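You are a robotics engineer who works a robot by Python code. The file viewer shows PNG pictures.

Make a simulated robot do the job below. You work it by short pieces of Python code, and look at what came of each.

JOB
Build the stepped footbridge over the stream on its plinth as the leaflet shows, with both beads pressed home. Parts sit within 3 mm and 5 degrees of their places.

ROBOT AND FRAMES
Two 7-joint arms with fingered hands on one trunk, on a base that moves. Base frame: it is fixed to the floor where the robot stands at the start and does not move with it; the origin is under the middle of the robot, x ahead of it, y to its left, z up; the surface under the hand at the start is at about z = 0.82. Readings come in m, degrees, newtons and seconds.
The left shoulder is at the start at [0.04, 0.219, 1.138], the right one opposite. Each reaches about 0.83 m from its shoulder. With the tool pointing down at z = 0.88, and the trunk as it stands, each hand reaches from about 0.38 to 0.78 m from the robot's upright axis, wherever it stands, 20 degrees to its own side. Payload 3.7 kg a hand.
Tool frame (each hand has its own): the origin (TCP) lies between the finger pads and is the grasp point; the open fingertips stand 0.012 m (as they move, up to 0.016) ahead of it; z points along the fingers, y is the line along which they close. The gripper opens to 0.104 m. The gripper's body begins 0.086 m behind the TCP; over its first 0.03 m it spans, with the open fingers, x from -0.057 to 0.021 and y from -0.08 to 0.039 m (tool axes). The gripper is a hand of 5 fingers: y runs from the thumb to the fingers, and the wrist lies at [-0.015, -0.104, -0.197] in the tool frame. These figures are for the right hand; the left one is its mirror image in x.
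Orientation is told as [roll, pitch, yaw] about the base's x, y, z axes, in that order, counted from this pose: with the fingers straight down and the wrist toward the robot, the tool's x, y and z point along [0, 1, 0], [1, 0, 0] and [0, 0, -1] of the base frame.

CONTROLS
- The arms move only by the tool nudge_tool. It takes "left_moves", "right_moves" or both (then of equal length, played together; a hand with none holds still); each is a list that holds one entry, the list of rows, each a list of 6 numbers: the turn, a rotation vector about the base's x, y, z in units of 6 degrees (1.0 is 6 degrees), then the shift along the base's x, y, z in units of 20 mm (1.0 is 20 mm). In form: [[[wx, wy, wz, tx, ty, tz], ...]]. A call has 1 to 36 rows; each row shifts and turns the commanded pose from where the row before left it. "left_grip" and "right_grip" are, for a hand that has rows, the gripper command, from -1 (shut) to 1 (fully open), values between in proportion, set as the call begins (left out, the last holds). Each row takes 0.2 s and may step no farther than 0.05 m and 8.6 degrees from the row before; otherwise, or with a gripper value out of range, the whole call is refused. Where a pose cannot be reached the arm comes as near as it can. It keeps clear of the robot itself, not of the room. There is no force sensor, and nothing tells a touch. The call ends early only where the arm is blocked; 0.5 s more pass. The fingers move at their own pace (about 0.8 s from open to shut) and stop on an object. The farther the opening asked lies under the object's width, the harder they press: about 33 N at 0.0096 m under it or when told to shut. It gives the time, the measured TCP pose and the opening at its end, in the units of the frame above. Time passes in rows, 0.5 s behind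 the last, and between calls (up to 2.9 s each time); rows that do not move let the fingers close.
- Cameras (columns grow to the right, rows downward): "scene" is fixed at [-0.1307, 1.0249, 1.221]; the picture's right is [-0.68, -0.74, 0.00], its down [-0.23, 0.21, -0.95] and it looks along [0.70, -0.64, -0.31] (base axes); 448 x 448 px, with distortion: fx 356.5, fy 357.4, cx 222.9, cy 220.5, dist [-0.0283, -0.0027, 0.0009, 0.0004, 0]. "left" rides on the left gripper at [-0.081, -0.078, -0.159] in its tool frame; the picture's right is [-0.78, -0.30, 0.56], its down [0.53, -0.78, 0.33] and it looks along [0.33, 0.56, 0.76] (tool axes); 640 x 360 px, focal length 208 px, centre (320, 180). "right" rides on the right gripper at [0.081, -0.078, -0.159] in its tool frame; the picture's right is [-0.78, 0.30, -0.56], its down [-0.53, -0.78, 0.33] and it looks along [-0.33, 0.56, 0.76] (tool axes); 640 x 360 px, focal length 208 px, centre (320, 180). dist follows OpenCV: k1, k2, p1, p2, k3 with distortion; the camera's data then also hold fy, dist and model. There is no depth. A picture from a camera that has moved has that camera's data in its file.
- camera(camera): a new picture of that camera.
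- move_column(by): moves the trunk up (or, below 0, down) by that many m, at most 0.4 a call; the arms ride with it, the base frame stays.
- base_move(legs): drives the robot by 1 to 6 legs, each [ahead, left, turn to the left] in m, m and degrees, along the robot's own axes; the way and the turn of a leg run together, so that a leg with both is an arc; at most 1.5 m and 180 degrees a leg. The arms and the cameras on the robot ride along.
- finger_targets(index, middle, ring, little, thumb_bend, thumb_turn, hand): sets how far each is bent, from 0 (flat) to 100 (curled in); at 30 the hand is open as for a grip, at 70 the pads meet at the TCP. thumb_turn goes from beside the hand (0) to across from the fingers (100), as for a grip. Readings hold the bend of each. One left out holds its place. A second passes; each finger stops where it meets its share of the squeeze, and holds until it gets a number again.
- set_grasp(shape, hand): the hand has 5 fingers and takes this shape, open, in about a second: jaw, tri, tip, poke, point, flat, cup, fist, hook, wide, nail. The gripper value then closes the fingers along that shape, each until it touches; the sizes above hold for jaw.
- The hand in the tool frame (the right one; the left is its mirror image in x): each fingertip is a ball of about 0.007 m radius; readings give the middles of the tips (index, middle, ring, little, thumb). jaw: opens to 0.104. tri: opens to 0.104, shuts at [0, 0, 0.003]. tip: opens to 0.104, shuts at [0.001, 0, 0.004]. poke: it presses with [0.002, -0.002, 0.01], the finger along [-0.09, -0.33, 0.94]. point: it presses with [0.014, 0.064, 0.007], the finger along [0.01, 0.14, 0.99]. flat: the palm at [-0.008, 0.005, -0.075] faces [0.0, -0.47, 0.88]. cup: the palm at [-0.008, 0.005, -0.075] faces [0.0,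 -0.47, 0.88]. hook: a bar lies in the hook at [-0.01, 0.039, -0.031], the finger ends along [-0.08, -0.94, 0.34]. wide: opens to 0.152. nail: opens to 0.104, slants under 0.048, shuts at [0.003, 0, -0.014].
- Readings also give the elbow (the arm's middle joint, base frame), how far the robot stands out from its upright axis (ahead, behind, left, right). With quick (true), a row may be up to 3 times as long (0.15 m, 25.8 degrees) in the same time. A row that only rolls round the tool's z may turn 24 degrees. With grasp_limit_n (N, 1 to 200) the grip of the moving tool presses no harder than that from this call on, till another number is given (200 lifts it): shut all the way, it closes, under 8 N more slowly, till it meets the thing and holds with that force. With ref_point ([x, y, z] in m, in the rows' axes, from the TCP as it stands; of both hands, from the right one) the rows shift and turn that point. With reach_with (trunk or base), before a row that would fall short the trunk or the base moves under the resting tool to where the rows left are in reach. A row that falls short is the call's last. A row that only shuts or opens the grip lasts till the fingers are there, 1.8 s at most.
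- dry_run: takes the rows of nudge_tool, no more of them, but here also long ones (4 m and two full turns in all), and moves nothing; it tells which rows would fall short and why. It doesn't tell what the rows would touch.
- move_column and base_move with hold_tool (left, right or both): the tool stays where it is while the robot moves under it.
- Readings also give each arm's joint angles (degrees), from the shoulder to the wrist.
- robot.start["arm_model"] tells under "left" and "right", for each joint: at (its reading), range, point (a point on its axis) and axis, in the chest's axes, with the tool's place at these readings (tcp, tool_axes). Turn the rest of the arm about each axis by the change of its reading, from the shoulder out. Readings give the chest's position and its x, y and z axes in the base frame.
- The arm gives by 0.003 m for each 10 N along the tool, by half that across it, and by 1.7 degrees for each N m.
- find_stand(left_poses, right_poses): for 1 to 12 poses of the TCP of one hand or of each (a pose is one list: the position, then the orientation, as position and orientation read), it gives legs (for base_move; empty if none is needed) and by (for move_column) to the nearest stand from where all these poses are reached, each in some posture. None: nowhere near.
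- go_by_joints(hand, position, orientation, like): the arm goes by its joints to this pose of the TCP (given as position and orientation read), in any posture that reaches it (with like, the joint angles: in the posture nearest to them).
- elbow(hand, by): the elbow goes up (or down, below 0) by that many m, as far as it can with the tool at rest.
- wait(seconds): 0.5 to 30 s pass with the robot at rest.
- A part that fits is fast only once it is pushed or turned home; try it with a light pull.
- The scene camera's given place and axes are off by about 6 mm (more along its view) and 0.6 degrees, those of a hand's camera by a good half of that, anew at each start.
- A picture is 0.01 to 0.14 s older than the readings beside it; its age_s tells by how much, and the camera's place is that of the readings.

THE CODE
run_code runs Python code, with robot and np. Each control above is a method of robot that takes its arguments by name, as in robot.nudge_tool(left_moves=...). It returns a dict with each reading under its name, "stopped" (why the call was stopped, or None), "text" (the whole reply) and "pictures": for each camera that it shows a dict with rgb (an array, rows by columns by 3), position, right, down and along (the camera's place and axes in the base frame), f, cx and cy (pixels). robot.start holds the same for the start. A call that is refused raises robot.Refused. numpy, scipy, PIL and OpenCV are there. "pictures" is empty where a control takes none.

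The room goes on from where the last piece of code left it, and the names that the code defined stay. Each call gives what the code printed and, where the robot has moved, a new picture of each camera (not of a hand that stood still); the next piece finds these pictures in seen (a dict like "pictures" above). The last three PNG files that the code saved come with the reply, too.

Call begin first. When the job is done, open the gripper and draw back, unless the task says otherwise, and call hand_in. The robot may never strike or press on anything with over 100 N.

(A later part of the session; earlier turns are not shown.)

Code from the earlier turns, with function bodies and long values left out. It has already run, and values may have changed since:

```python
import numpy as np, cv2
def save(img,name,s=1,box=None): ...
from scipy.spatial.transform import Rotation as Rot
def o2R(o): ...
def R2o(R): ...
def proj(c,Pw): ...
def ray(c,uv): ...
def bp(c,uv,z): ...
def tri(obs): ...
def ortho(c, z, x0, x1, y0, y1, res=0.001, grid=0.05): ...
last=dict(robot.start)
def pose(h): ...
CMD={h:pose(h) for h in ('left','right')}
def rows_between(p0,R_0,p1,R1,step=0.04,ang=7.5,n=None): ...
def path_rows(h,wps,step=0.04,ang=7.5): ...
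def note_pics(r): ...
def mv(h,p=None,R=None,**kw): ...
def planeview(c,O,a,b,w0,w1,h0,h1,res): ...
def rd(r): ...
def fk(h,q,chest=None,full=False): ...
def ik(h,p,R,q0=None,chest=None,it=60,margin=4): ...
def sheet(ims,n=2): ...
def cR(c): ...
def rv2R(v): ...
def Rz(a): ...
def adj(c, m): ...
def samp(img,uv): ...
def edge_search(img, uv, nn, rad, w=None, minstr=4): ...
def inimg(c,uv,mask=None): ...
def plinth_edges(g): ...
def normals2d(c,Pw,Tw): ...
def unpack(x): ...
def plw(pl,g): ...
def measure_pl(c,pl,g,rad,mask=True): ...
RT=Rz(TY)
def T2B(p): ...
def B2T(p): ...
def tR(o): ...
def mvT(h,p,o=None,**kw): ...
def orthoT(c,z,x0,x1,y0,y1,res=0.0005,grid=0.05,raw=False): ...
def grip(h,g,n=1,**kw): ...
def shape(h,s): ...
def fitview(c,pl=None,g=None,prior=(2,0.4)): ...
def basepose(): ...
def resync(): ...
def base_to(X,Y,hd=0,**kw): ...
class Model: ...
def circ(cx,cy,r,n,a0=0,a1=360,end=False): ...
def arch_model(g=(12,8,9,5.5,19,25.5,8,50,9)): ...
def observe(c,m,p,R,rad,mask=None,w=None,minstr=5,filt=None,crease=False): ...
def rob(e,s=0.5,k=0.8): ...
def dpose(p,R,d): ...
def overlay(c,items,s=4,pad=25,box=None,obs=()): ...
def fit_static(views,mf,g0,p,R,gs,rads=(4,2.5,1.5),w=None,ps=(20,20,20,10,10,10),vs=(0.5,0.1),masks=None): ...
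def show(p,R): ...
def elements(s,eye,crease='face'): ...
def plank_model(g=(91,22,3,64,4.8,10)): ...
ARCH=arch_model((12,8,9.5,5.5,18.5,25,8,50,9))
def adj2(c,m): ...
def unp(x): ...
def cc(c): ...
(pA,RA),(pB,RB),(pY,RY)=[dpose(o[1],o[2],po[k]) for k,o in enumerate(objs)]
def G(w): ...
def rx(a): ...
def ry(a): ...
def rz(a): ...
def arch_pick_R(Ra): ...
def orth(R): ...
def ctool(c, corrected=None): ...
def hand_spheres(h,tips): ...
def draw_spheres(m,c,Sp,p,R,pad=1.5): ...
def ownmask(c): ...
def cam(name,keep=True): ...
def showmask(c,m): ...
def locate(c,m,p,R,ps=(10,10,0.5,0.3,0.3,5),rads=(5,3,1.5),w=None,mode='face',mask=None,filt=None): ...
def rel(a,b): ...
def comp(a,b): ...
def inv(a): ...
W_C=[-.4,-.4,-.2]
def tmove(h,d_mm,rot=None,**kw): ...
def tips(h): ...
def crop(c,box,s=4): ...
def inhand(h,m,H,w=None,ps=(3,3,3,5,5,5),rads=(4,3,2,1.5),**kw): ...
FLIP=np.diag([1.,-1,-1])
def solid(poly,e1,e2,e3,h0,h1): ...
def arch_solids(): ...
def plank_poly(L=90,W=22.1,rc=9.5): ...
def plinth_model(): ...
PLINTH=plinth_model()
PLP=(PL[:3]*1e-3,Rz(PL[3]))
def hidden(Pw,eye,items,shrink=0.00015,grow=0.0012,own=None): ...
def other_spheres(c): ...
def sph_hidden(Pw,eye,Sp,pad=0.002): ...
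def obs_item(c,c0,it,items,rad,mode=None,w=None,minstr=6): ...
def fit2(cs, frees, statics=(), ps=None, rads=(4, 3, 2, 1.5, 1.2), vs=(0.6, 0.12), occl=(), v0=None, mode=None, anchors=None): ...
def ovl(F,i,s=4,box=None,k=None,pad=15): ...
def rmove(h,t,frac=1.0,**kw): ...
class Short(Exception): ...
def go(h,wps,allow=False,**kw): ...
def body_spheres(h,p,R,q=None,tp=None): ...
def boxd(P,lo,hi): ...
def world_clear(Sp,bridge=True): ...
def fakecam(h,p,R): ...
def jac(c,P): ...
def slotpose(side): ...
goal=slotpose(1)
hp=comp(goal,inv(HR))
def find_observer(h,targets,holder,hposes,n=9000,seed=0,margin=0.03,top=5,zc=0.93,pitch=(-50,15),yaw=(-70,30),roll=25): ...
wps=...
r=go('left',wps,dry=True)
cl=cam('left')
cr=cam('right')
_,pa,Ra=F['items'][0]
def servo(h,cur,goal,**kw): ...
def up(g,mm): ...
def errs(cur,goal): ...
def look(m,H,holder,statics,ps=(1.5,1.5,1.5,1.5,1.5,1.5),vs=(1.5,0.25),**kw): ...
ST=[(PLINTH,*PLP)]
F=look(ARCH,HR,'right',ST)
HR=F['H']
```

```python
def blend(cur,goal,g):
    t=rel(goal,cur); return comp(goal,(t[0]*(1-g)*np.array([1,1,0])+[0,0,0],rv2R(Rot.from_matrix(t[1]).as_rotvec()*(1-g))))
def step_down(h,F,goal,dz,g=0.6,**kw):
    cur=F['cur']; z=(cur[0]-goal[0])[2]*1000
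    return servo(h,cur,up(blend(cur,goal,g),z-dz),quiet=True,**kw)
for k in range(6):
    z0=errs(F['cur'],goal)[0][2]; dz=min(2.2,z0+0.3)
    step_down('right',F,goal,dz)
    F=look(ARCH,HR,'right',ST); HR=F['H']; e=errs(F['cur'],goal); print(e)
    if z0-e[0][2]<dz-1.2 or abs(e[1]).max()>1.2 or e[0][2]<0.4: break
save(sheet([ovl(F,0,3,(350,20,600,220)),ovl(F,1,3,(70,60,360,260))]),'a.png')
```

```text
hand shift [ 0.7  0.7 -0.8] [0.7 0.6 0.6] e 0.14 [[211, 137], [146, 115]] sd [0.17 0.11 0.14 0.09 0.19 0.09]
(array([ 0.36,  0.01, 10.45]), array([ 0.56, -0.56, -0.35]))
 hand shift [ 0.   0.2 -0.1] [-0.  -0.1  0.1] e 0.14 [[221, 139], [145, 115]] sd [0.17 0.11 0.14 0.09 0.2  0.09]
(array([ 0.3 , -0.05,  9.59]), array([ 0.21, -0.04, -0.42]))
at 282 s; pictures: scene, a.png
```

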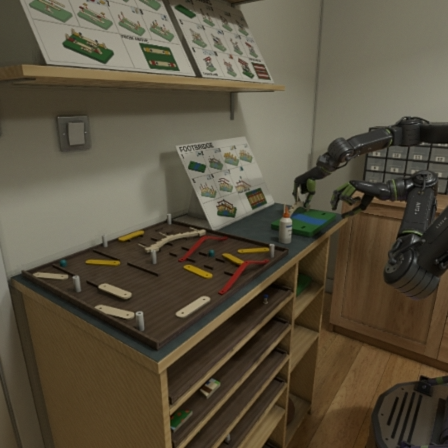

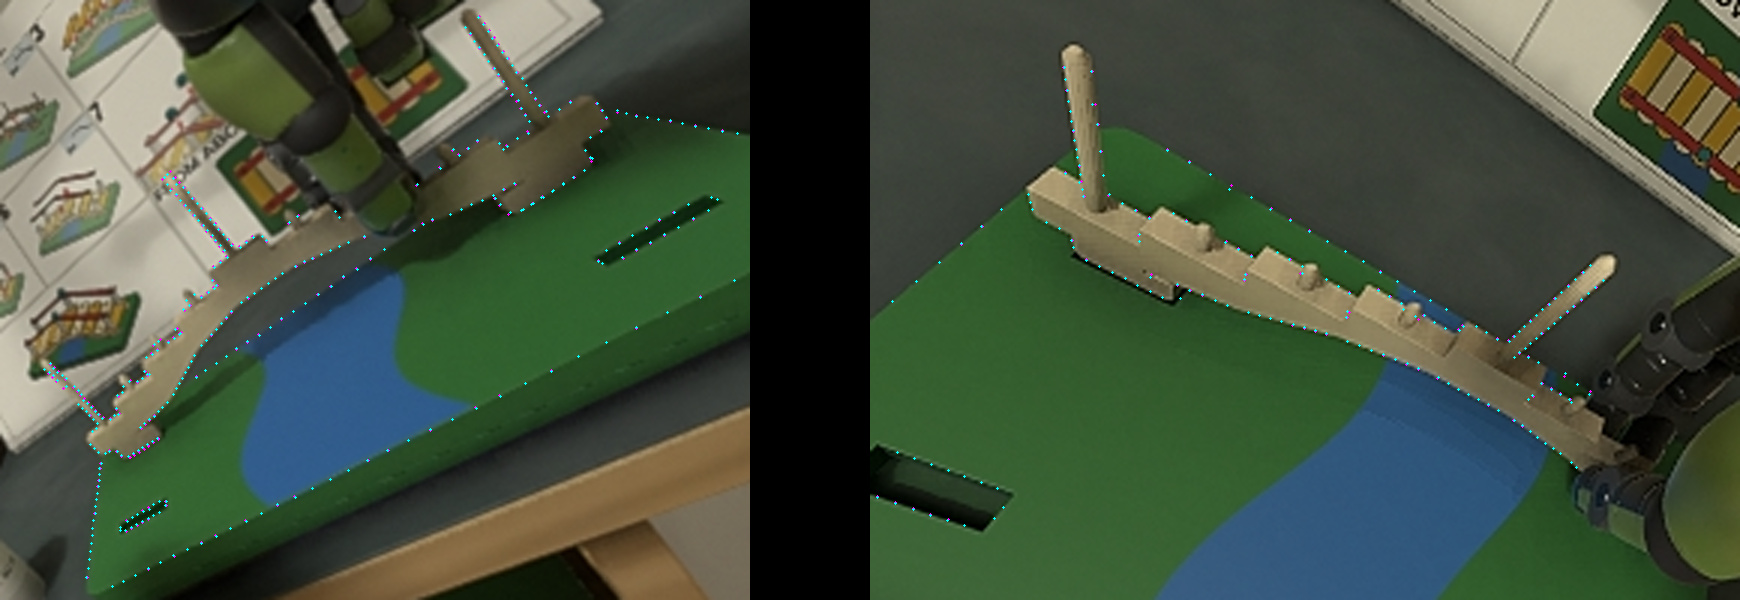

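```python
def ends(cur,goal,L=0.088):
    t=rel(goal,cur); return [np.round((t[0]+t[1]@[s*L,0,-0.0095]-[s*L,0,-0.0095])*1000,2) for s in (1,-1)]
mv('right',CMD['right'][0]+[0,0,0.0028],quiet=True)
F=look(ARCH,HR,'right',ST); HR=F['H']; print(errs(F['cur'],goal),ends(F['cur'],goal))
for k in range(4):
    e=ends(F['cur'],goal)
    if max(abs(e[0][:2]).max(),abs(e[1][:2]).max())<0.3: break
    servo('right',F['cur'],up(blend(F['cur'],goal,0.6),10.4),quiet=True)
    F=look(ARCH,HR,'right',ST); HR=F['H']; print(errs(F['cur'],goal),ends(F['cur'],goal))
mv('right',CMD['right'][0]-[0,0,0.003],quiet=True,step=0.001)
F=look(ARCH,HR,'right',ST); HR=F['H']; print(errs(F['cur'],goal),ends(F['cur'],goal))
save(sheet([ovl(F,0,3,(350,20,600,220)),ovl(F,1,3,(70,60,360,260))]),'a.png')
```

```text
hand shift [-0.  -0.2 -0.1] [ 0.6  0.1 -0. ] e 0.15 [[216, 139], [149, 112]] sd [0.17 0.11 0.14 0.09 0.19 0.09]
(array([ 0.37, -0.19,  9.54]), array([ 0.85, -0.09, -0.39])) [array([ 0.38, -0.64,  9.67]), array([0.38, 0.55, 9.41])]
 hand shift [ 0. -0. -0.] [0.1 0.  0.2] e 0.14 [[215, 133], [149, 120]] sd [0.17 0.11 0.14 0.09 0.2  0.09]
(array([ 1.22, -0.02, 11.5 ]), array([ 0.72, -0.32, -0.51])) [array([ 1.27, -0.68, 11.98]), array([ 1.28,  0.88, 11.01])]
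 hand shift [0.  0.  0.1] [-0. -0. -0.] e 0.14 [[215, 134], [149, 111]] sd [0.17 0.11 0.15 0.09 0.2  0.09]
(array([ 0.36, -0.42, 10.49]), array([ 0.32,  0.05, -0.01])) [array([ 0.35, -0.39, 10.42]), array([ 0.35, -0.34, 10.55])]
 hand shift [0.  0.2 0.2] [-0.1  0.  -0.1] e 0.15 [[223, 137], [149, 117]] sd [0.17 0.11 0.15 0.09 0.2  0.09]
(array([ 0.03, -0.35, 10.02]), array([ 0.01, -0.15,  0.05])) [array([ 0.06, -0.27, 10.25]), array([ 0.06, -0.42,  9.8 ])]
 hand shift [-0.  -0.1 -0.1] [ 0.  -0.   0.1] e 0.14 [[221, 135], [148, 119]] sd [0.17 0.11 0.14 0.09 0.2  0.09]
(array([-0.03,  0.29, 10.57]), array([-0.28,  0.01, -0.01])) [array([-0.03,  0.22, 10.56]), array([-0.03,  0.26, 10.58])]
 hand shift [0.  0.1 0.3] [-0.1  0.  -0.1] e 0.13 [[207, 138], [141, 120]] sd [0.17 0.11 0.14 0.09 0.2  0.09]
(array([ 0.18, -0.15,  8.4 ]), array([-0.43,  0.13,  0.11])) [array([ 0.16, -0.05,  8.19]), array([ 0.16, -0.39,  8.6 ])]
at 286 s; pictures: scene, a.png
```

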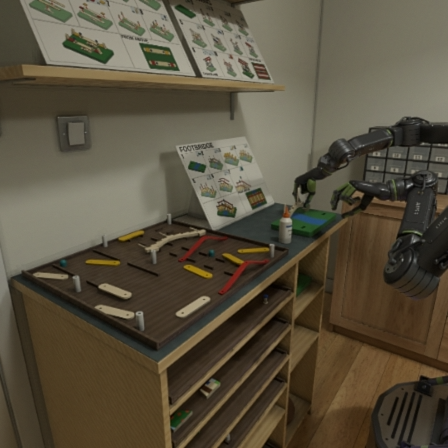

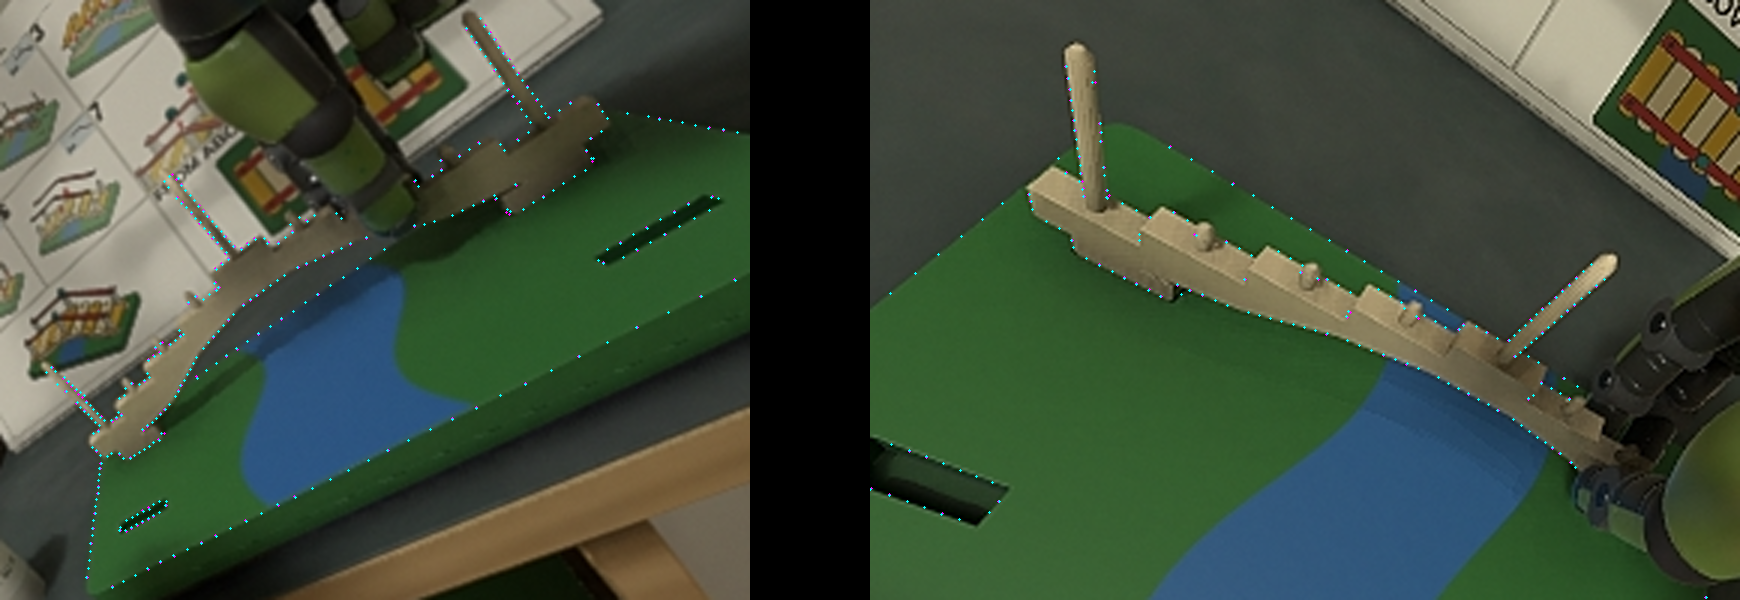

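```python
for k in range(5):
    z0=errs(F['cur'],goal)[0][2]; dz=min(3,z0+1.0)
    mv('right',CMD['right'][0]-[0,0,dz*1e-3],quiet=True,step=0.001)
    F=look(ARCH,HR,'right',ST); HR=F['H']; e=errs(F['cur'],goal); print(e,ends(F['cur'],goal))
    if z0-e[0][2]<dz-1.6 or abs(e[1]).max()>1.5 or e[0][2]<0.4: break
print(CMD['right'][0]-pose('right')[0])
save(sheet([ovl(F,0,3,(350,20,600,220)),ovl(F,1,3,(70,60,360,260))]),'a.png')
```

```text
hand shift [-0.1  0.   0.1] [-0.8 -0.3  0. ] e 0.14 [[210, 133], [144, 126]] sd [0.18 0.11 0.15 0.09 0.2  0.09]
(array([-0.33,  0.07,  4.52]), array([-1.2 ,  0.41,  0.08])) [array([-0.4, -0. ,  3.9]), array([-0.39, -0.25,  5.15])]
 hand shift [-0.2 -0.2  0.2] [ 0.4 -0.2 -0.1] e 0.14 [[201, 131], [141, 123]] sd [0.18 0.11 0.15 0.09 0.2  0.09]
(array([-0.27,  0.05,  2.1 ]), array([-0.9 ,  0.6 ,  0.11])) [array([-0.38,  0.06,  1.18]), array([-0.37, -0.27,  3.02])]
 hand shift [ 0.3  0.4 -0.4] [-0.9  0.6  0. ] e 0.14 [[192, 131], [143, 122]] sd [0.18 0.11 0.16 0.09 0.21 0.09]
(array([ 0.07, -0.06,  0.22]), array([-1.78,  0.01,  0.11])) [array([ 0.06, -0.18,  0.21]), array([ 0.07, -0.53,  0.24])]
[ 0.0004 -0.0003 -0.0023]
at 288 s; pictures: scene, right, a.png
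```

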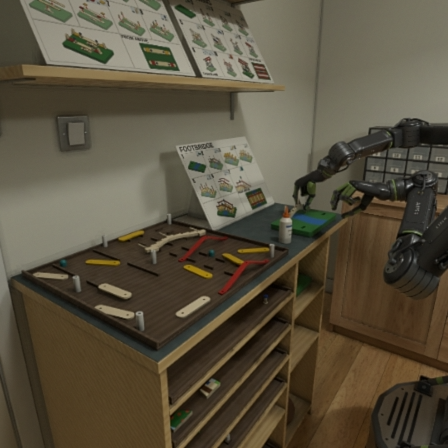

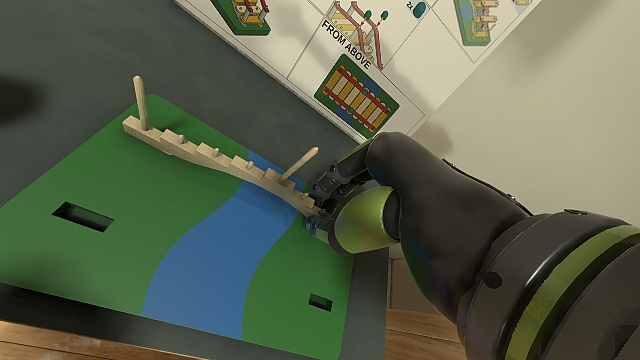

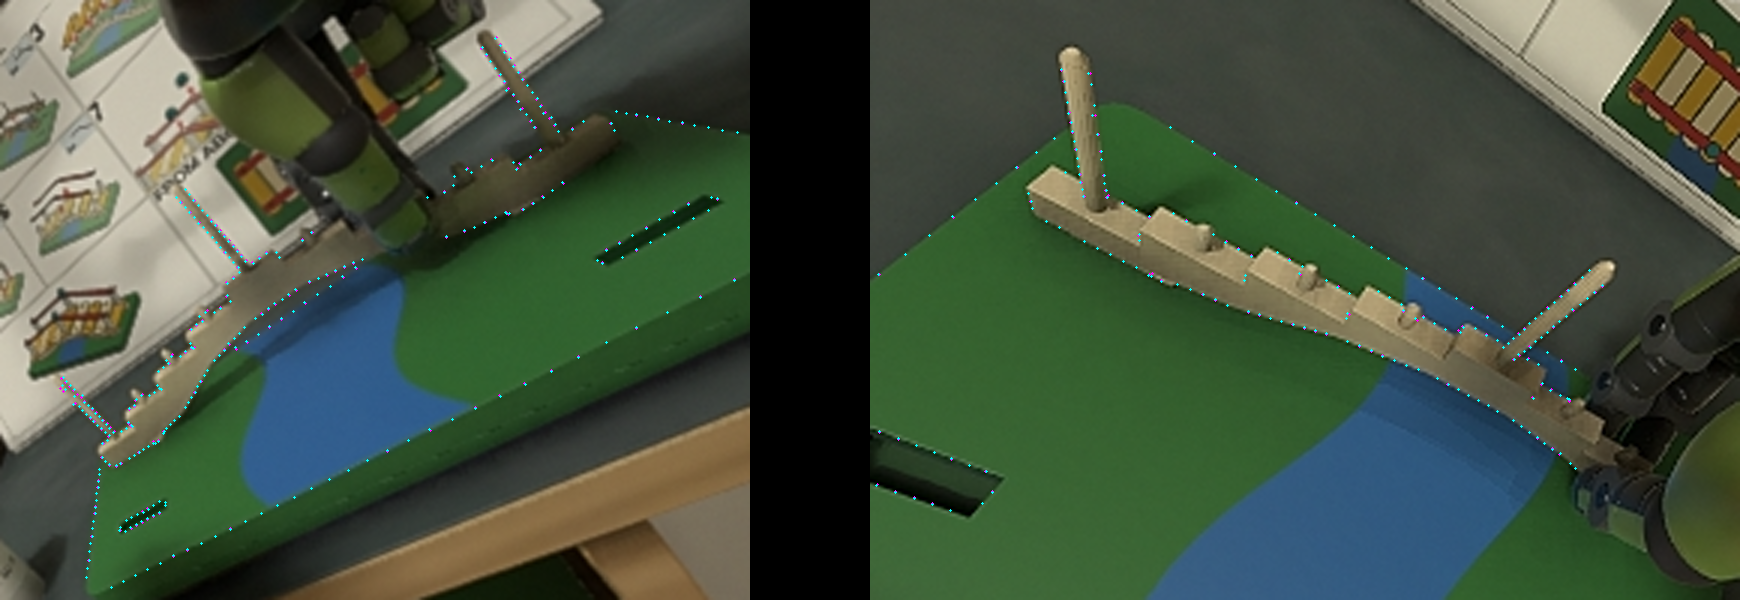

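```python
mv('right',CMD['right'][0]+[0,0,0.0012],quiet=True)
grip('right',G(0.026),n=3); print(tips('right'))
mv('right',CMD['right'][0]+[0,0,0.085],step=0.015)
cl=cam('left'); cr=cam('right')
F=fit2([cl,cr],[(ARCH,*goal)],ST,ps=[(1,1,1,2,2,2)],vs=(1.5,0.25),rads=(3,2,1.5,1.2)); print(errs(F['items'][0][1:],goal),F['e'],F['n'],F['v'])
AF=F['items'][0]
save(sheet([ovl(F,0,3,(350,20,600,220)),ovl(F,1,3,(70,60,360,330))]),'a.png')
```

```text
[[9.6, 20.2, 4.1], [-7.9, 21.3, 3.9], [-0.1, -21.0, 3.7]]
right t=292.0 [ 0.5839 -0.0179  0.9525] [ 0.8 -2.5  9. ] err mm [-0.5  0.9  0.8] deg [ 0.  -0.1  0.2] w 0.0258
(array([0.07, 0.15, 0.24]), array([-0.15, -0.  ,  0.07])) 0.11432717900389779 [[215, 133], [175, 151]] [[-0.1702 -0.8255 -1.6848 -0.0645 -0.0671  0.0313]
 [ 0.5145 -0.4623  0.7955  0.0551  0.1126  0.0949]]
at 292 s; pictures: scene, right, a.png
```

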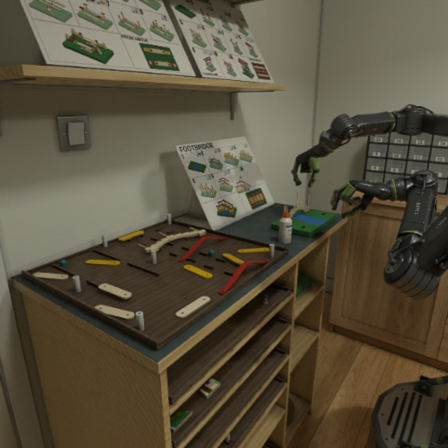

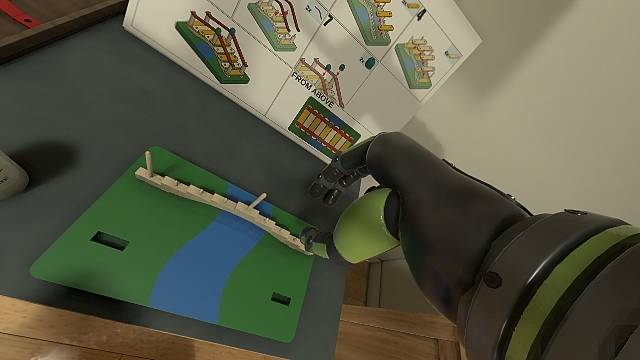

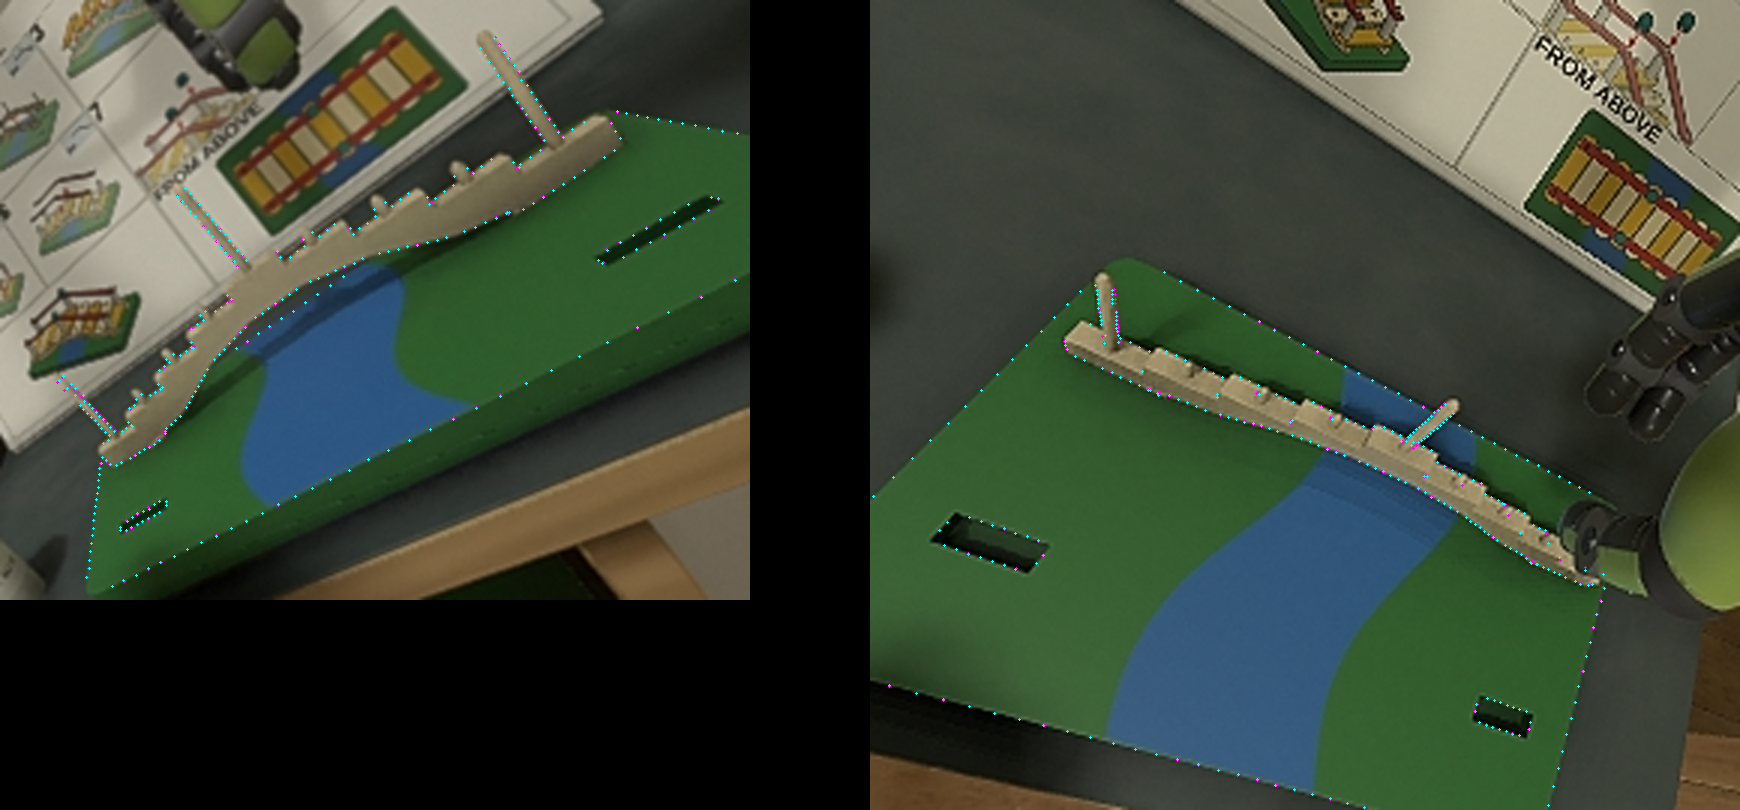

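```python
def rb(d):
    b,hd=basepose(); return T2B(np.r_[b,0]+Rz(hd)@np.array(d,float))
def rR(o): return Rz(basepose()[1])@tR(o)
def park(h,**kw):
    s=1 if h=='left' else -1; p,R=CMD[h]; wps=[]
    if p[2]<1.03: wps.append((np.r_[p[:2],1.04],R))
    wps.append((rb([0.52,s*0.20,1.06]),rR([0,0,0]))); return go(h,wps,**kw)
OBS_L=[(T2B([0.46,0.12,1.02]),tR([3,-35,4])),(T2B([0.40,0.03,0.96]),tR([8,-35,8])),(T2B([0.39,0.02,0.92]),tR([10,-38,10]))]
go('left',OBS_L[1::-1]+[(rb([0.52,0.20,1.06]),rR([0,0,0]))]); park('right')
grip('left',G(0.032))
base_to(0.10,0.33)
Rg=arch_pick_R(RB); pg=pB+RB@[0,0,0.0345]; print(B2T(pg),R2o(RT.T@Rg))
r=go('left',[(np.r_[pg[:2],0.95],Rg),(np.r_[pg[:2],0.84],Rg)],dry=True)
if 'every row is in reach' in r:
    go('left',[(np.r_[pg[:2],0.95],Rg),(np.r_[pg[:2],0.885],Rg)])
    c=cam('left'); RB2=RB if (RB[:,0]@Rg[:,0])>0 else RB@np.diag([-1.,-1,1])
    pB,RB,o=locate(c,ARCH,pB,RB2,ps=(10,10,2,0.5,0.5,5),w=W_C); print(show(pB,RB),o['e'],o['n'])
    t=rel(ctool(c),(pB+RB@[0,0,0.0345],RB)); print(t[0]*1000,t[1],tips('left'))
    save(overlay(cc(c),[(ARCH,pB,RB)],4,obs=[o]),'a.png')
```

```text
left t=294.7 [0.45   0.2327 1.0614] [ 0.1  0.1 10.9] err mm [1.4 1.7 1.4] deg [ 0.1  0.1 -0.3] w 0.0212
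right t=296.7 [ 0.5254 -0.1605  1.0618] [ 0.1  0.  11.2] err mm [-0.9  0.9  1.8] deg [ 0.1  0.  -0. ] w 0.0258
base (array([0.1013, 0.3233]), 0.0) t 300.4 [0.581, 0.357, 0.44, 0.518]
[0.7904 0.3043 0.8378] [ 0.      0.     -8.1292]
11 every row is in reach
left fingertips at the last pose, as now bent (base frame): [[0.736, 0.449, 0.837], [0.735, 0.466, 0.837], [0.704, 0.481, 0.897], [0.702, 0.492, 0.903], [0.689, 0.455, 0.838]]
left t=303.6 [0.716  0.4565 0.8837] [-0.2  0.   3.8] err mm [ 3.  -0.5 -1.3] deg [-0.2 -0.   0.3] w 0.0329
(array([754.9, 310.3, 837.5]), array([89.9,  0.3, 81.8])) 0.17523877437014576 175
[ 0.0074 -3.5721 47.1217] [[ 1.      0.0053 -0.007 ]
 [ 0.007  -0.0003  1.    ]
 [ 0.0053 -1.     -0.0003]] [[-9.3, 22.6, 4.2], [9.1, 22.8, 4.9], [0.3, -24.3, 3.3]]
at 304 s; pictures: scene, right, left, a.png
```

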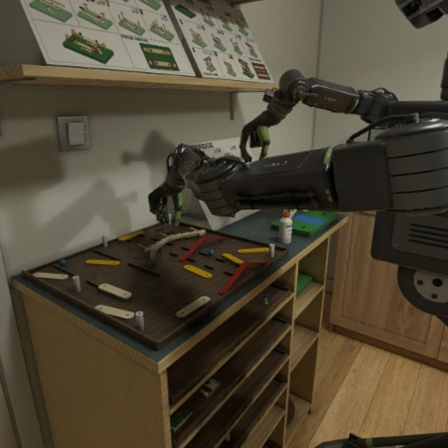

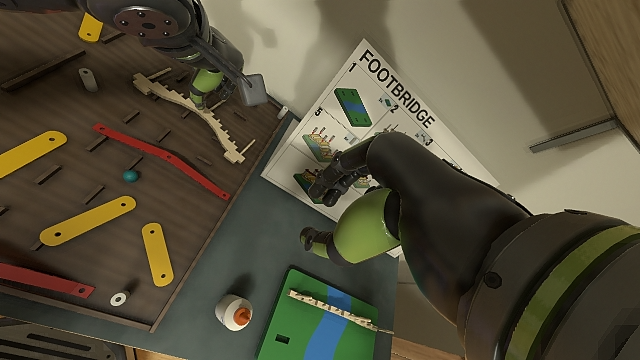

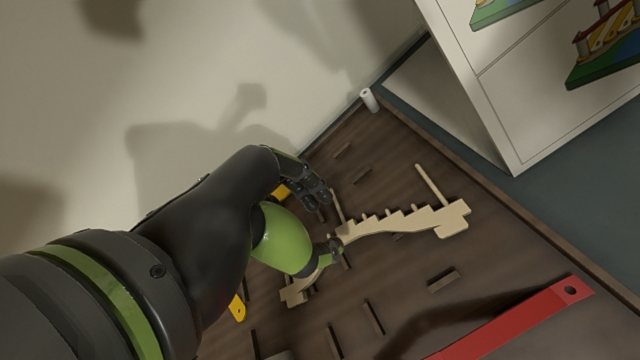

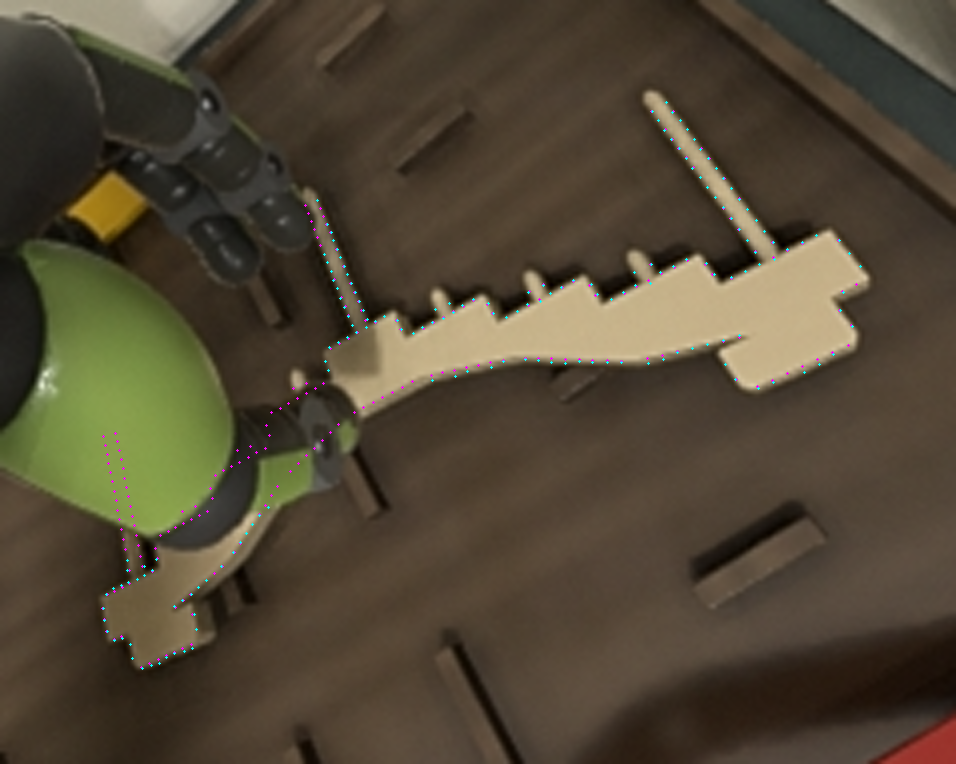

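```python
GPB=np.array([0,0,0.0345])
def align(h,m,obj,gp,want,w,ps=(3,3,1.5,0.5,0.5,3),mode='face',yaw=True,sym=180,step=0.008,Rrel=np.eye(3)):
    c=cam(h); p,R,o=locate(c,m,*obj,ps=ps,w=w,mode=mode,rads=(4,3,2,1.5))
    t=rel(ctool(c),(p+R@gp,R@Rrel)); ang=np.degrees(np.arctan2(t[1][1,0],t[1][0,0])) if yaw else 0
    print(' seen',np.round(t[0]*1000,1),'ang %.1f e %.2f n %d'%(ang,o['e'],o['n']))
    if want is not None:
        d=t[0]*1000-Rz(ang)@np.array(want,float); tmove(h,d,rot=[0,0,ang],step=step,quiet=True)
    return (p,R),c,o,t
obj,c,o,t=align('left',ARCH,(pB,RB),GPB,[-0.1,-0.8,18],W_C)
obj,c,o,t=align('left',ARCH,obj,GPB,[-0.1,-0.8,4.5],W_C,step=0.004)
obj,c,o,t=align('left',ARCH,obj,GPB,None,W_C); ims=[crop(c,(250,140,490,320),3)]; print(tips('left'))
r=grip('left',-1,n=4,grasp_limit_n=8); print(r['left_gripper_width'],tips('left'))
HELD,c,_,o=inhand('left',ARCH,rel(ctool(c),obj),W_C)
tmove('left',[0,0,-20],step=0.006)
for k in range(3):
    HELD,c,_,o=inhand('left',ARCH,HELD,W_C); rd(robot.wait(seconds=3))
ims.append(crop(c,(250,140,490,320),3)); print(tips('left'))
save(sheet(ims),'a.png')
```

```text
seen [ 0.  -3.6 47.1] ang 0.4 e 0.17 n 175
 seen [ 0.5  1.6 19.3] ang -0.1 e 0.13 n 156
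 seen [-0.1 -0.2  4.9] ang 0.8 e 0.17 n 133
[[-9.3, 22.6, 4.2], [9.1, 22.8, 4.9], [0.3, -24.3, 3.3]]
0.0137 [[-9.1, 11.7, 4.5], [8.3, 12.5, 4.4], [0.1, -16.2, 2.4]]
in hand [  1.2 -36.3   3.8] shift [ 0.9 -1.7 -1.3] rot [ 1.3 -0.1  1.9] e 0.15 n 133
left t=309.4 [0.7133 0.4567 0.8611] [0.  0.  3.3] err mm [ 0.7 -1.  -0.1] deg [0.  0.  0.2] w 0.0137
in hand [  1.2 -36.5   4. ] shift [ 0.1 -0.2  0.1] rot [-0.4  0.4  0. ] e 0.14 n 116
in hand [  0.5 -36.6   4.4] shift [-0.8 -0.   0.4] rot [-0.3  0.1 -0.8] e 0.13 n 113
in hand [  0.5 -36.5   4.4] shift [-0.  0.  0.] rot [-0.  0. -0.] e 0.13 n 114
[[-9.1, 11.7, 4.5], [8.3, 12.5, 4.4], [-0.9, -17.2, 3.0]]
at 318 s; pictures: scene, left, a.png
```

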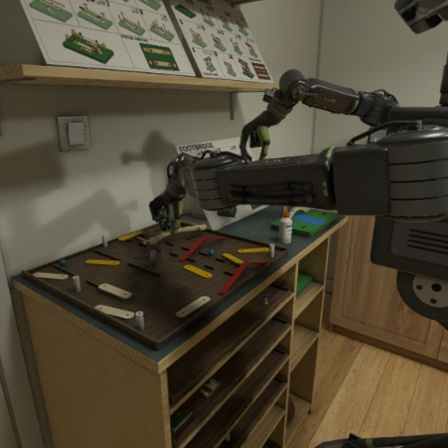

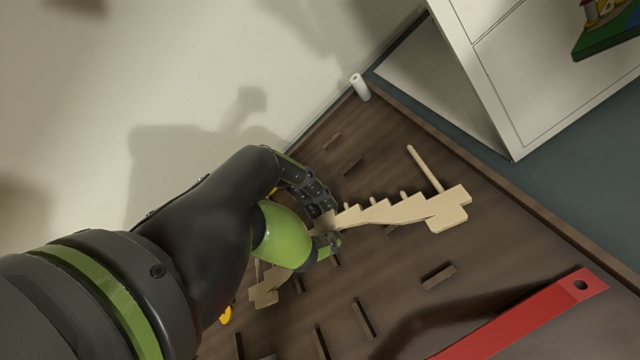

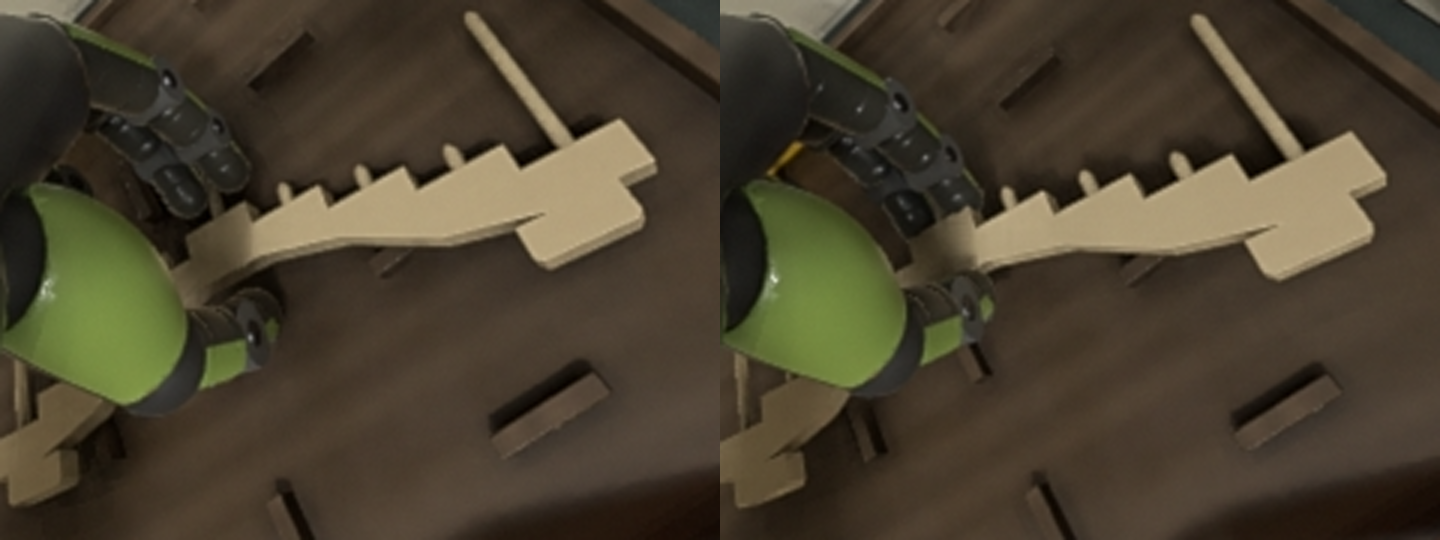

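```python
tmove('left',[0,0,-70],step=0.012)
mvT('left',[0.64,0.47,0.94],[0,-5,0],step=0.015,ang=4)
HELD,c,_,o=inhand('left',ARCH,HELD,W_C)
assert last['left_gripper_width']>0.008
mvT('left',[0.63,0.47,0.965],[0,-66,0],step=0.01,ang=3)
c=cam('left'); pa,Ra=comp(ctool(c),HELD); print(show(pa,Ra),last['left_joint angles'],tips('left'))
GR=np.array([-0.049,0,0.0255])
grip('right',G(0.032),grasp_limit_n=200)
wps=[(pa+Ra@(GR+[-0.03,0,0.11]),Ra@FLIP),(pa+Ra@(GR+[0,0,0.05]),Ra@FLIP)]
r=go('right',wps+[(pa+Ra@GR,None)],dry=True)
if 'every row is in reach' in r:
    go('right',wps,step=0.025)
    cl=cam('left'); cr=cam('right')
    F=fit2([cl,cr],[(ARCH,pa,Ra)],ps=[(3,3,3,2,2,2)]); _,pa,Ra=F['items'][0]; print(show(pa,Ra),F['e'],F['n'],F['v'])
    t=rel(ctool(cr,F['cams'][1]),(pa+Ra@GR,Ra@FLIP)); print(t[0]*1000,Rot.from_matrix(t[1]).as_rotvec(degrees=True))
    save(sheet([ovl(F,0,3),ovl(F,1,3)]),'a.png')
```

```text
left t=320.0 [0.7131 0.4575 0.9313] [0.  0.1 3.3] err mm [ 0.5 -0.2  0.1] deg [-0.   0.1  0.2] w 0.0127
left t=323.5 [0.5319 0.5916 0.9419] [ 0.1 -4.9 11.6] err mm [-0.5  2.5  1.9] deg [0.1 0.1 0. ] w 0.0122
in hand [  1.  -36.4   6.2] shift [0.5 0.2 1.9] rot [-2.7  1.4  0.3] e 0.17 n 94
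left t=328.8 [0.5213 0.5872 0.966 ] [ -0.9 -66.   12.1] err mm [-1.3  0.1  1. ] deg [-0.4 -0.1 -0.3] w 0.013
(array([620.9, 470.2, 930. ]), array([21.6, -2.4, 91. ])) [61.1, 47.2, -96.3, 123.5, -46.9, -83.8, 103.4] [[-9.0, 11.0, 3.3], [8.7, 12.2, 4.4], [0.5, -17.1, 3.0]]
11 every row is in reach
right fingertips at the last pose, as now bent (base frame): [[0.551, 0.552, 0.94], [0.555, 0.534, 0.939], [0.554, 0.515, 1.005], [0.557, 0.503, 1.01], [0.511, 0.533, 0.958]]
right t=333.4 [0.5534 0.5392 0.9993] [ 2.8 21.2 13.5] err mm [ 1.3 -1.6  1.2] deg [ 0.3 -0.3 -0.1] w 0.0311
(array([619.7, 470.9, 930.1]), array([24.8, -1. , 90.6])) 0.19401701642454888 [[118], [144]] [[ 0.2777  0.1639 -1.3141 -0.0529  0.0959  0.0176]
 [ 0.3524 -1.282  -0.3705  0.2166  0.0713  0.0219]]
[ 2.3775 -2.2868 49.946 ] [ 3.6115 -1.3113  1.0451]
at 333 s; pictures: scene, right, left, a.png
```

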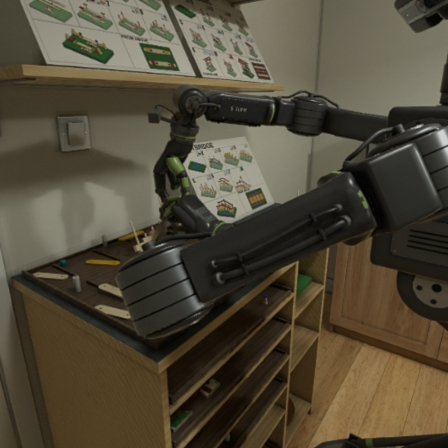

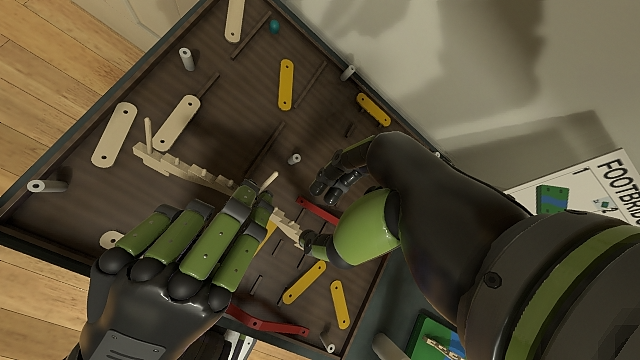

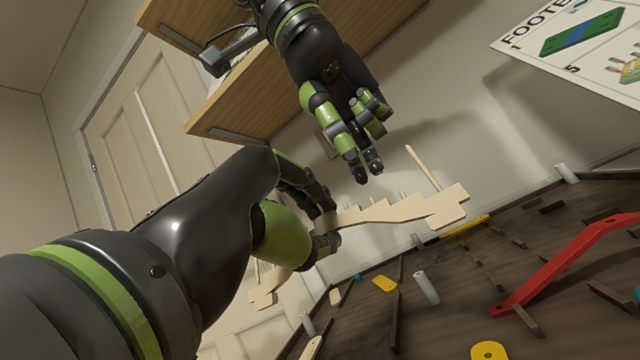

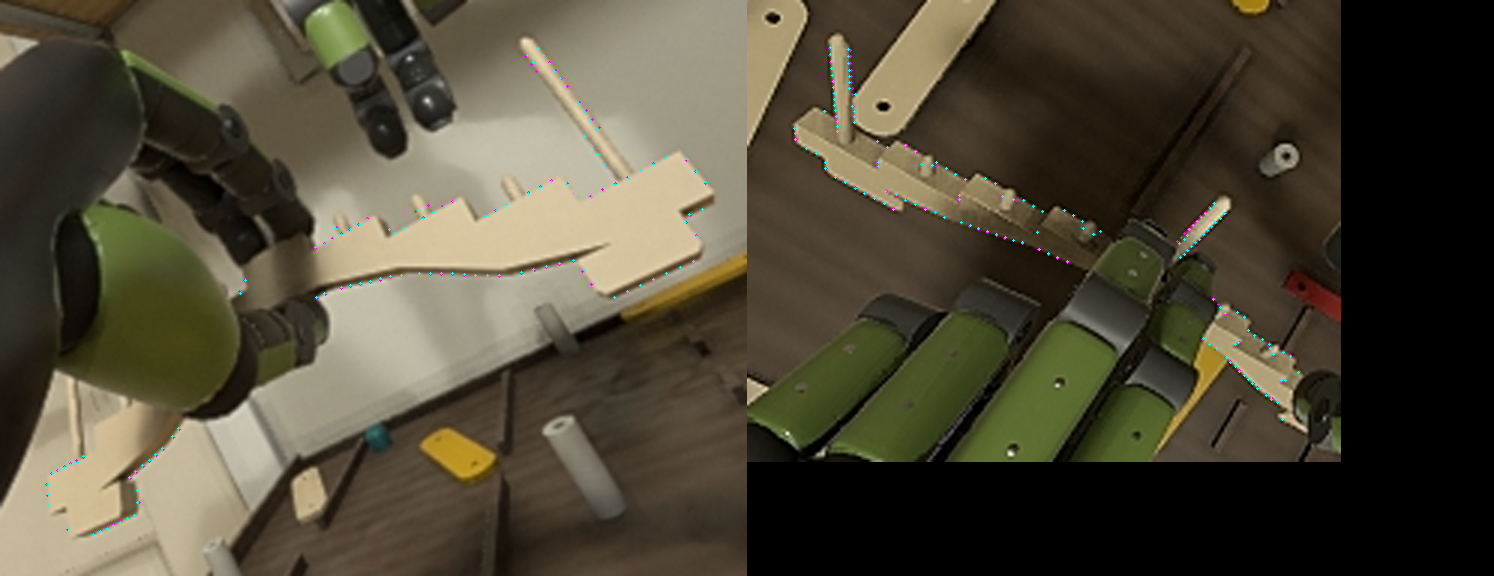

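```python
rmove('right',(t[0]-t[1]@[0,0,0.025],t[1]),step=0.012)
rmove('right',(np.array([0,0,0.025]),np.eye(3)),step=0.008)
grip('right',G(0.020),n=2); print(tips('right'))
cl=cam('left'); cr=cam('right')
F=fit2([cl,cr],[(ARCH,pa,Ra)],ps=[(3,3,3,2,2,2)]); _,pa,Ra=F['items'][0]; print(show(pa,Ra),F['e'],F['n'])
t=rel(ctool(cr,F['cams'][1]),(pa+Ra@GR,Ra@FLIP)); print(t[0]*1000,Rot.from_matrix(t[1]).as_rotvec(degrees=True))
assert np.linalg.norm(t[0])<0.004
tmove('right',t[0]*1000+[0,0.3,0],quiet=True)
r=grip('right',-1,n=4,grasp_limit_n=10); print(r['right_gripper_width'],tips('right'),tips('left'))
def sep(h):
    tp=np.array(tips(h)); return (tp[0,1]+tp[1,1])/2-tp[2,1] if last[h+'_shape']=='tri' else tp[0,1]-tp[2,1]
assert sep('right')>15
grip('left',G(0.036),n=3)
tmove('left',[0,0,-35],step=0.012)
cl=cam('left'); cr=cam('right')
F=fit2([cl,cr],[(ARCH,pa,Ra)],ps=[(3,3,3,3,3,3)],rads=(6,5,4,3,2,1.5,1.2)); _,pa,Ra=F['items'][0]; print(show(pa,Ra),F['e'],F['n'])
HR=rel(ctool(cr,F['cams'][1]),(pa,Ra)); print(HR[0]*1000,Rot.from_matrix(HR[1]@FLIP).as_rotvec(degrees=True),tips('right'),last['left_joint angles'])
save(sheet([ovl(F,0,3,(240,120,520,320)),ovl(F,1,3,(100,60,420,310))]),'a.png')
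```

```text
right t=334.4 [0.5416 0.5417 0.9744] [ 0.9 25.  12.5] err mm [-0.  -0.8 -0.8] deg [ 0.  -0.2 -0. ] w 0.0311
right t=335.6 [0.5299 0.5406 0.9521] [ 0.9 25.  12.5] err mm [-1.2  0.1 -0.5] deg [ 0.  -0.2 -0. ] w 0.0311
[[8.5, 17.3, 3.5], [-9.4, 15.4, 3.8], [0.4, -17.3, 3.3]]
(array([620.1, 473. , 931. ]), array([24.8, -2.7, 89.9])) 0.18470741446280162 [[99], [118]]
[0.4806 1.3963 0.1061] [-0.0188  1.8963 -0.2034]
0.004 [[7.4, 6.9, 3.2], [-9.1, 7.1, 3.7], [-0.3, -11.8, 3.3]] [[-9.0, 11.0, 3.3], [8.7, 12.2, 4.4], [0.1, -18.6, 3.8]]
left t=342.3 [0.4912 0.581  0.9791] [ -1.  -66.   12.4] err mm [-0.1  0.3 -0.1] deg [-0.4 -0.1 -0.1] w 0.0361
(array([620.6, 472.7, 929.6]), array([26.6, -2. , 89. ])) 0.2086683555595088 [[118], [152]]
[50.0489  0.6198 23.7084] [1.752  1.598  0.8783] [[9.1, 7.8, 4.9], [-9.0, 7.9, 3.4], [0.6, -10.4, 2.7]] [59.1, 48.7, -96.3, 130.1, -48.6, -87.5, 99.6]
at 342 s; pictures: scene, right, left, a.png
```

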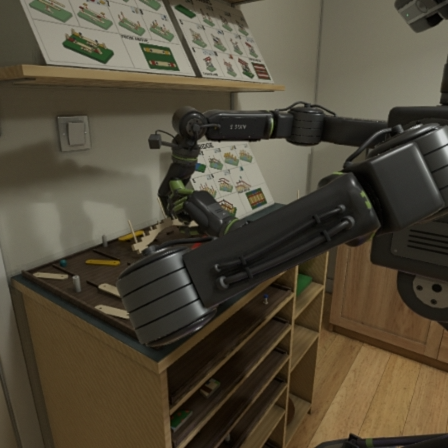

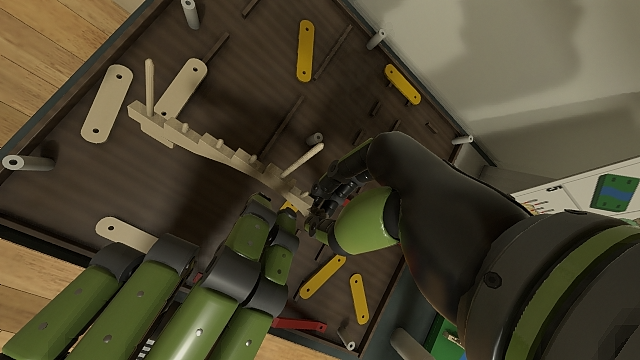

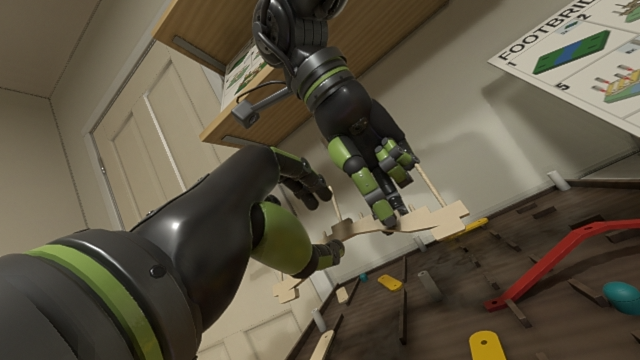

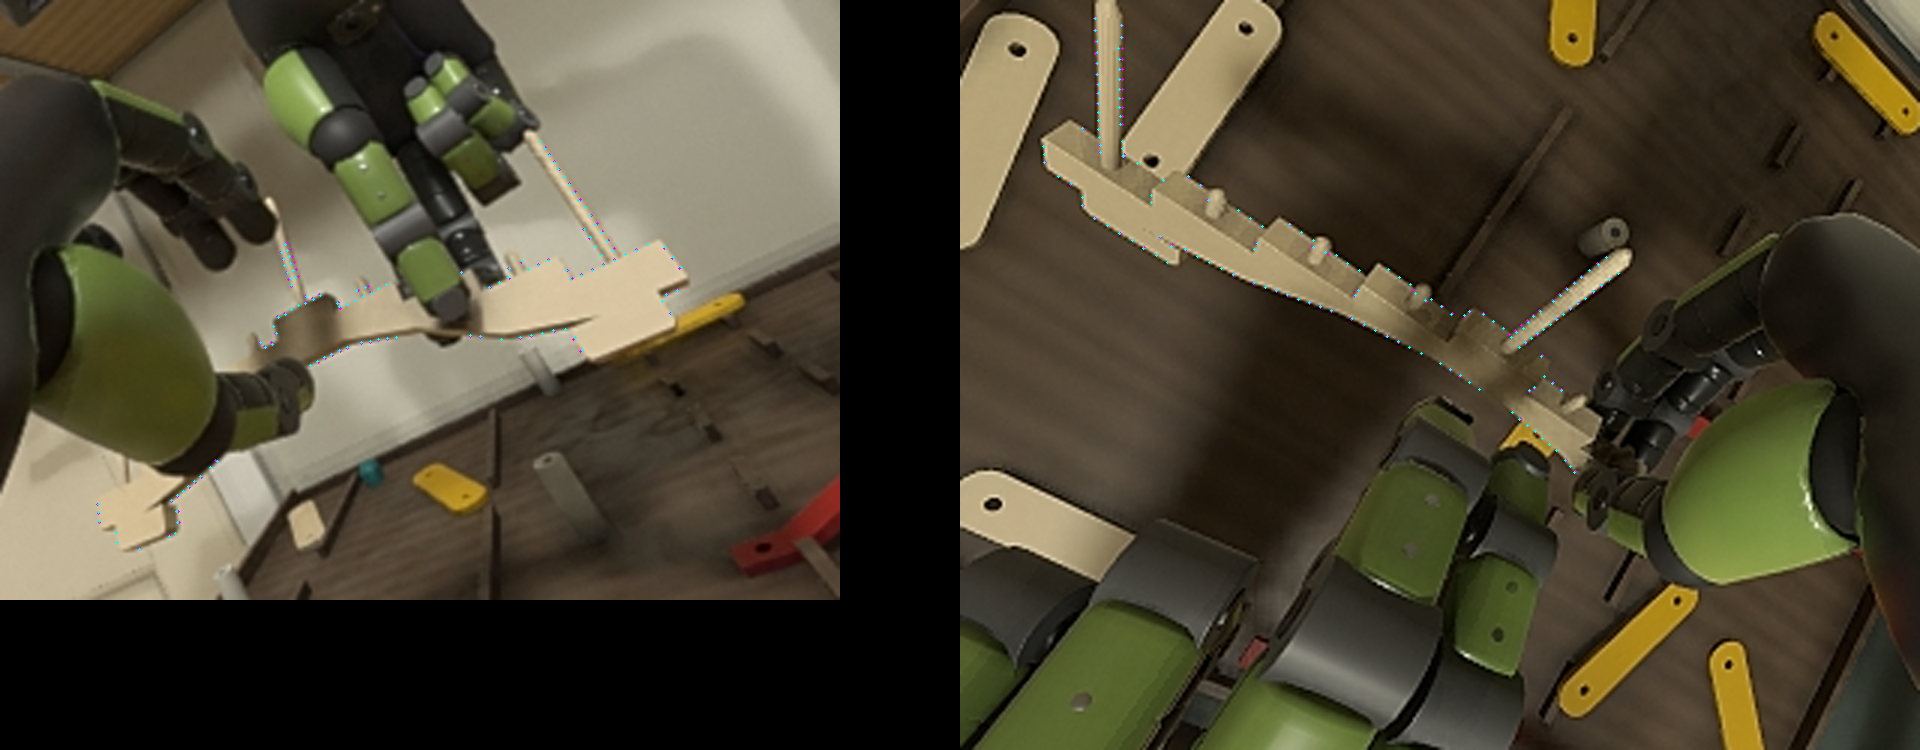

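```python
p,R=CMD['right']
go('right',[(p+T2B([0.02,-0.02,0]),R),(p+T2B([0.02,-0.14,0.02]),R),(T2B([0.62,0.17,1.04]),tR([0,0,0]))],step=0.02,ang=5)
mvT('left',[0.64,0.53,1.05],[0,-15,0],step=0.03)
grip('left',G(0.02),grasp_limit_n=200)
base_to(0.10,-0.06)
base_to(-0.035,-0.06,hold_tool='right')
go('left',OBS_L,step=0.03)
goal=slotpose(-1); hp=comp(goal,inv(HR)); ST=[(PLINTH,*PLP),AF]
go('right',[(hp[0]+[0,0,0.13],hp[1]),(hp[0]+[0,0,0.03],hp[1])],step=0.02)
F=look(ARCH,HR,'right',ST,ps=(2,2,2,2,2,2)); HR=F['H']; print(errs(F['cur'],goal),F['v'])
save(sheet([ovl(F,0,3,(350,20,640,220)),ovl(F,1,3,(70,60,360,300))]),'a.png')
```

```text
right t=346.7 [0.5725 0.2905 1.0396] [-0.1 -0.2 11.8] err mm [-0.7 -0.7 -0.4] deg [-0.1 -0.2  0.2] w 0.004
left t=349.2 [0.5196 0.6482 1.0509] [ -0.2 -15.   11.6] err mm [-0.8  0.3  0.9] deg [-0.2 -0.  -0.1] w 0.0357
base (array([ 0.0946, -0.0585]), -0.1999999999999993) t 353.5 [0.585, 0.359, 0.535, 0.491]
base (array([-0.0288, -0.0558]), -0.09999999999999964) t 356.9 [0.698, 0.358, 0.536, 0.425]
left t=359.6 [0.3785 0.0977 0.9217] [ 10.1 -37.8  21.7] err mm [ 0.5 -0.3  1.7] deg [-0.   0.2  0.2] w 0.0201
right t=362.8 [ 0.5225 -0.0329  0.8968] [-1.4 -1.5 12.8] err mm [-0.4  0.3  0.2] deg [0.2 0.3 0.3] w 0.0033
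 hand shift [-0.1  1.2  1.3] [-1.1 -1.   0.8] e 0.14 [[217, 97, 82], [153, 93, 151]] sd [0.16 0.09 0.13 0.07 0.16 0.09]
(array([-0.38,  0.8 , 27.75]), array([-0.91,  0.71, -0.63])) [[ 0.2686  0.9403 -1.414  -0.0735 -0.1542  0.1413]
 [ 0.2826  0.5088 -1.2175  0.0813 -0.0153  0.0641]]
at 363 s; pictures: scene, right, left, a.png
```

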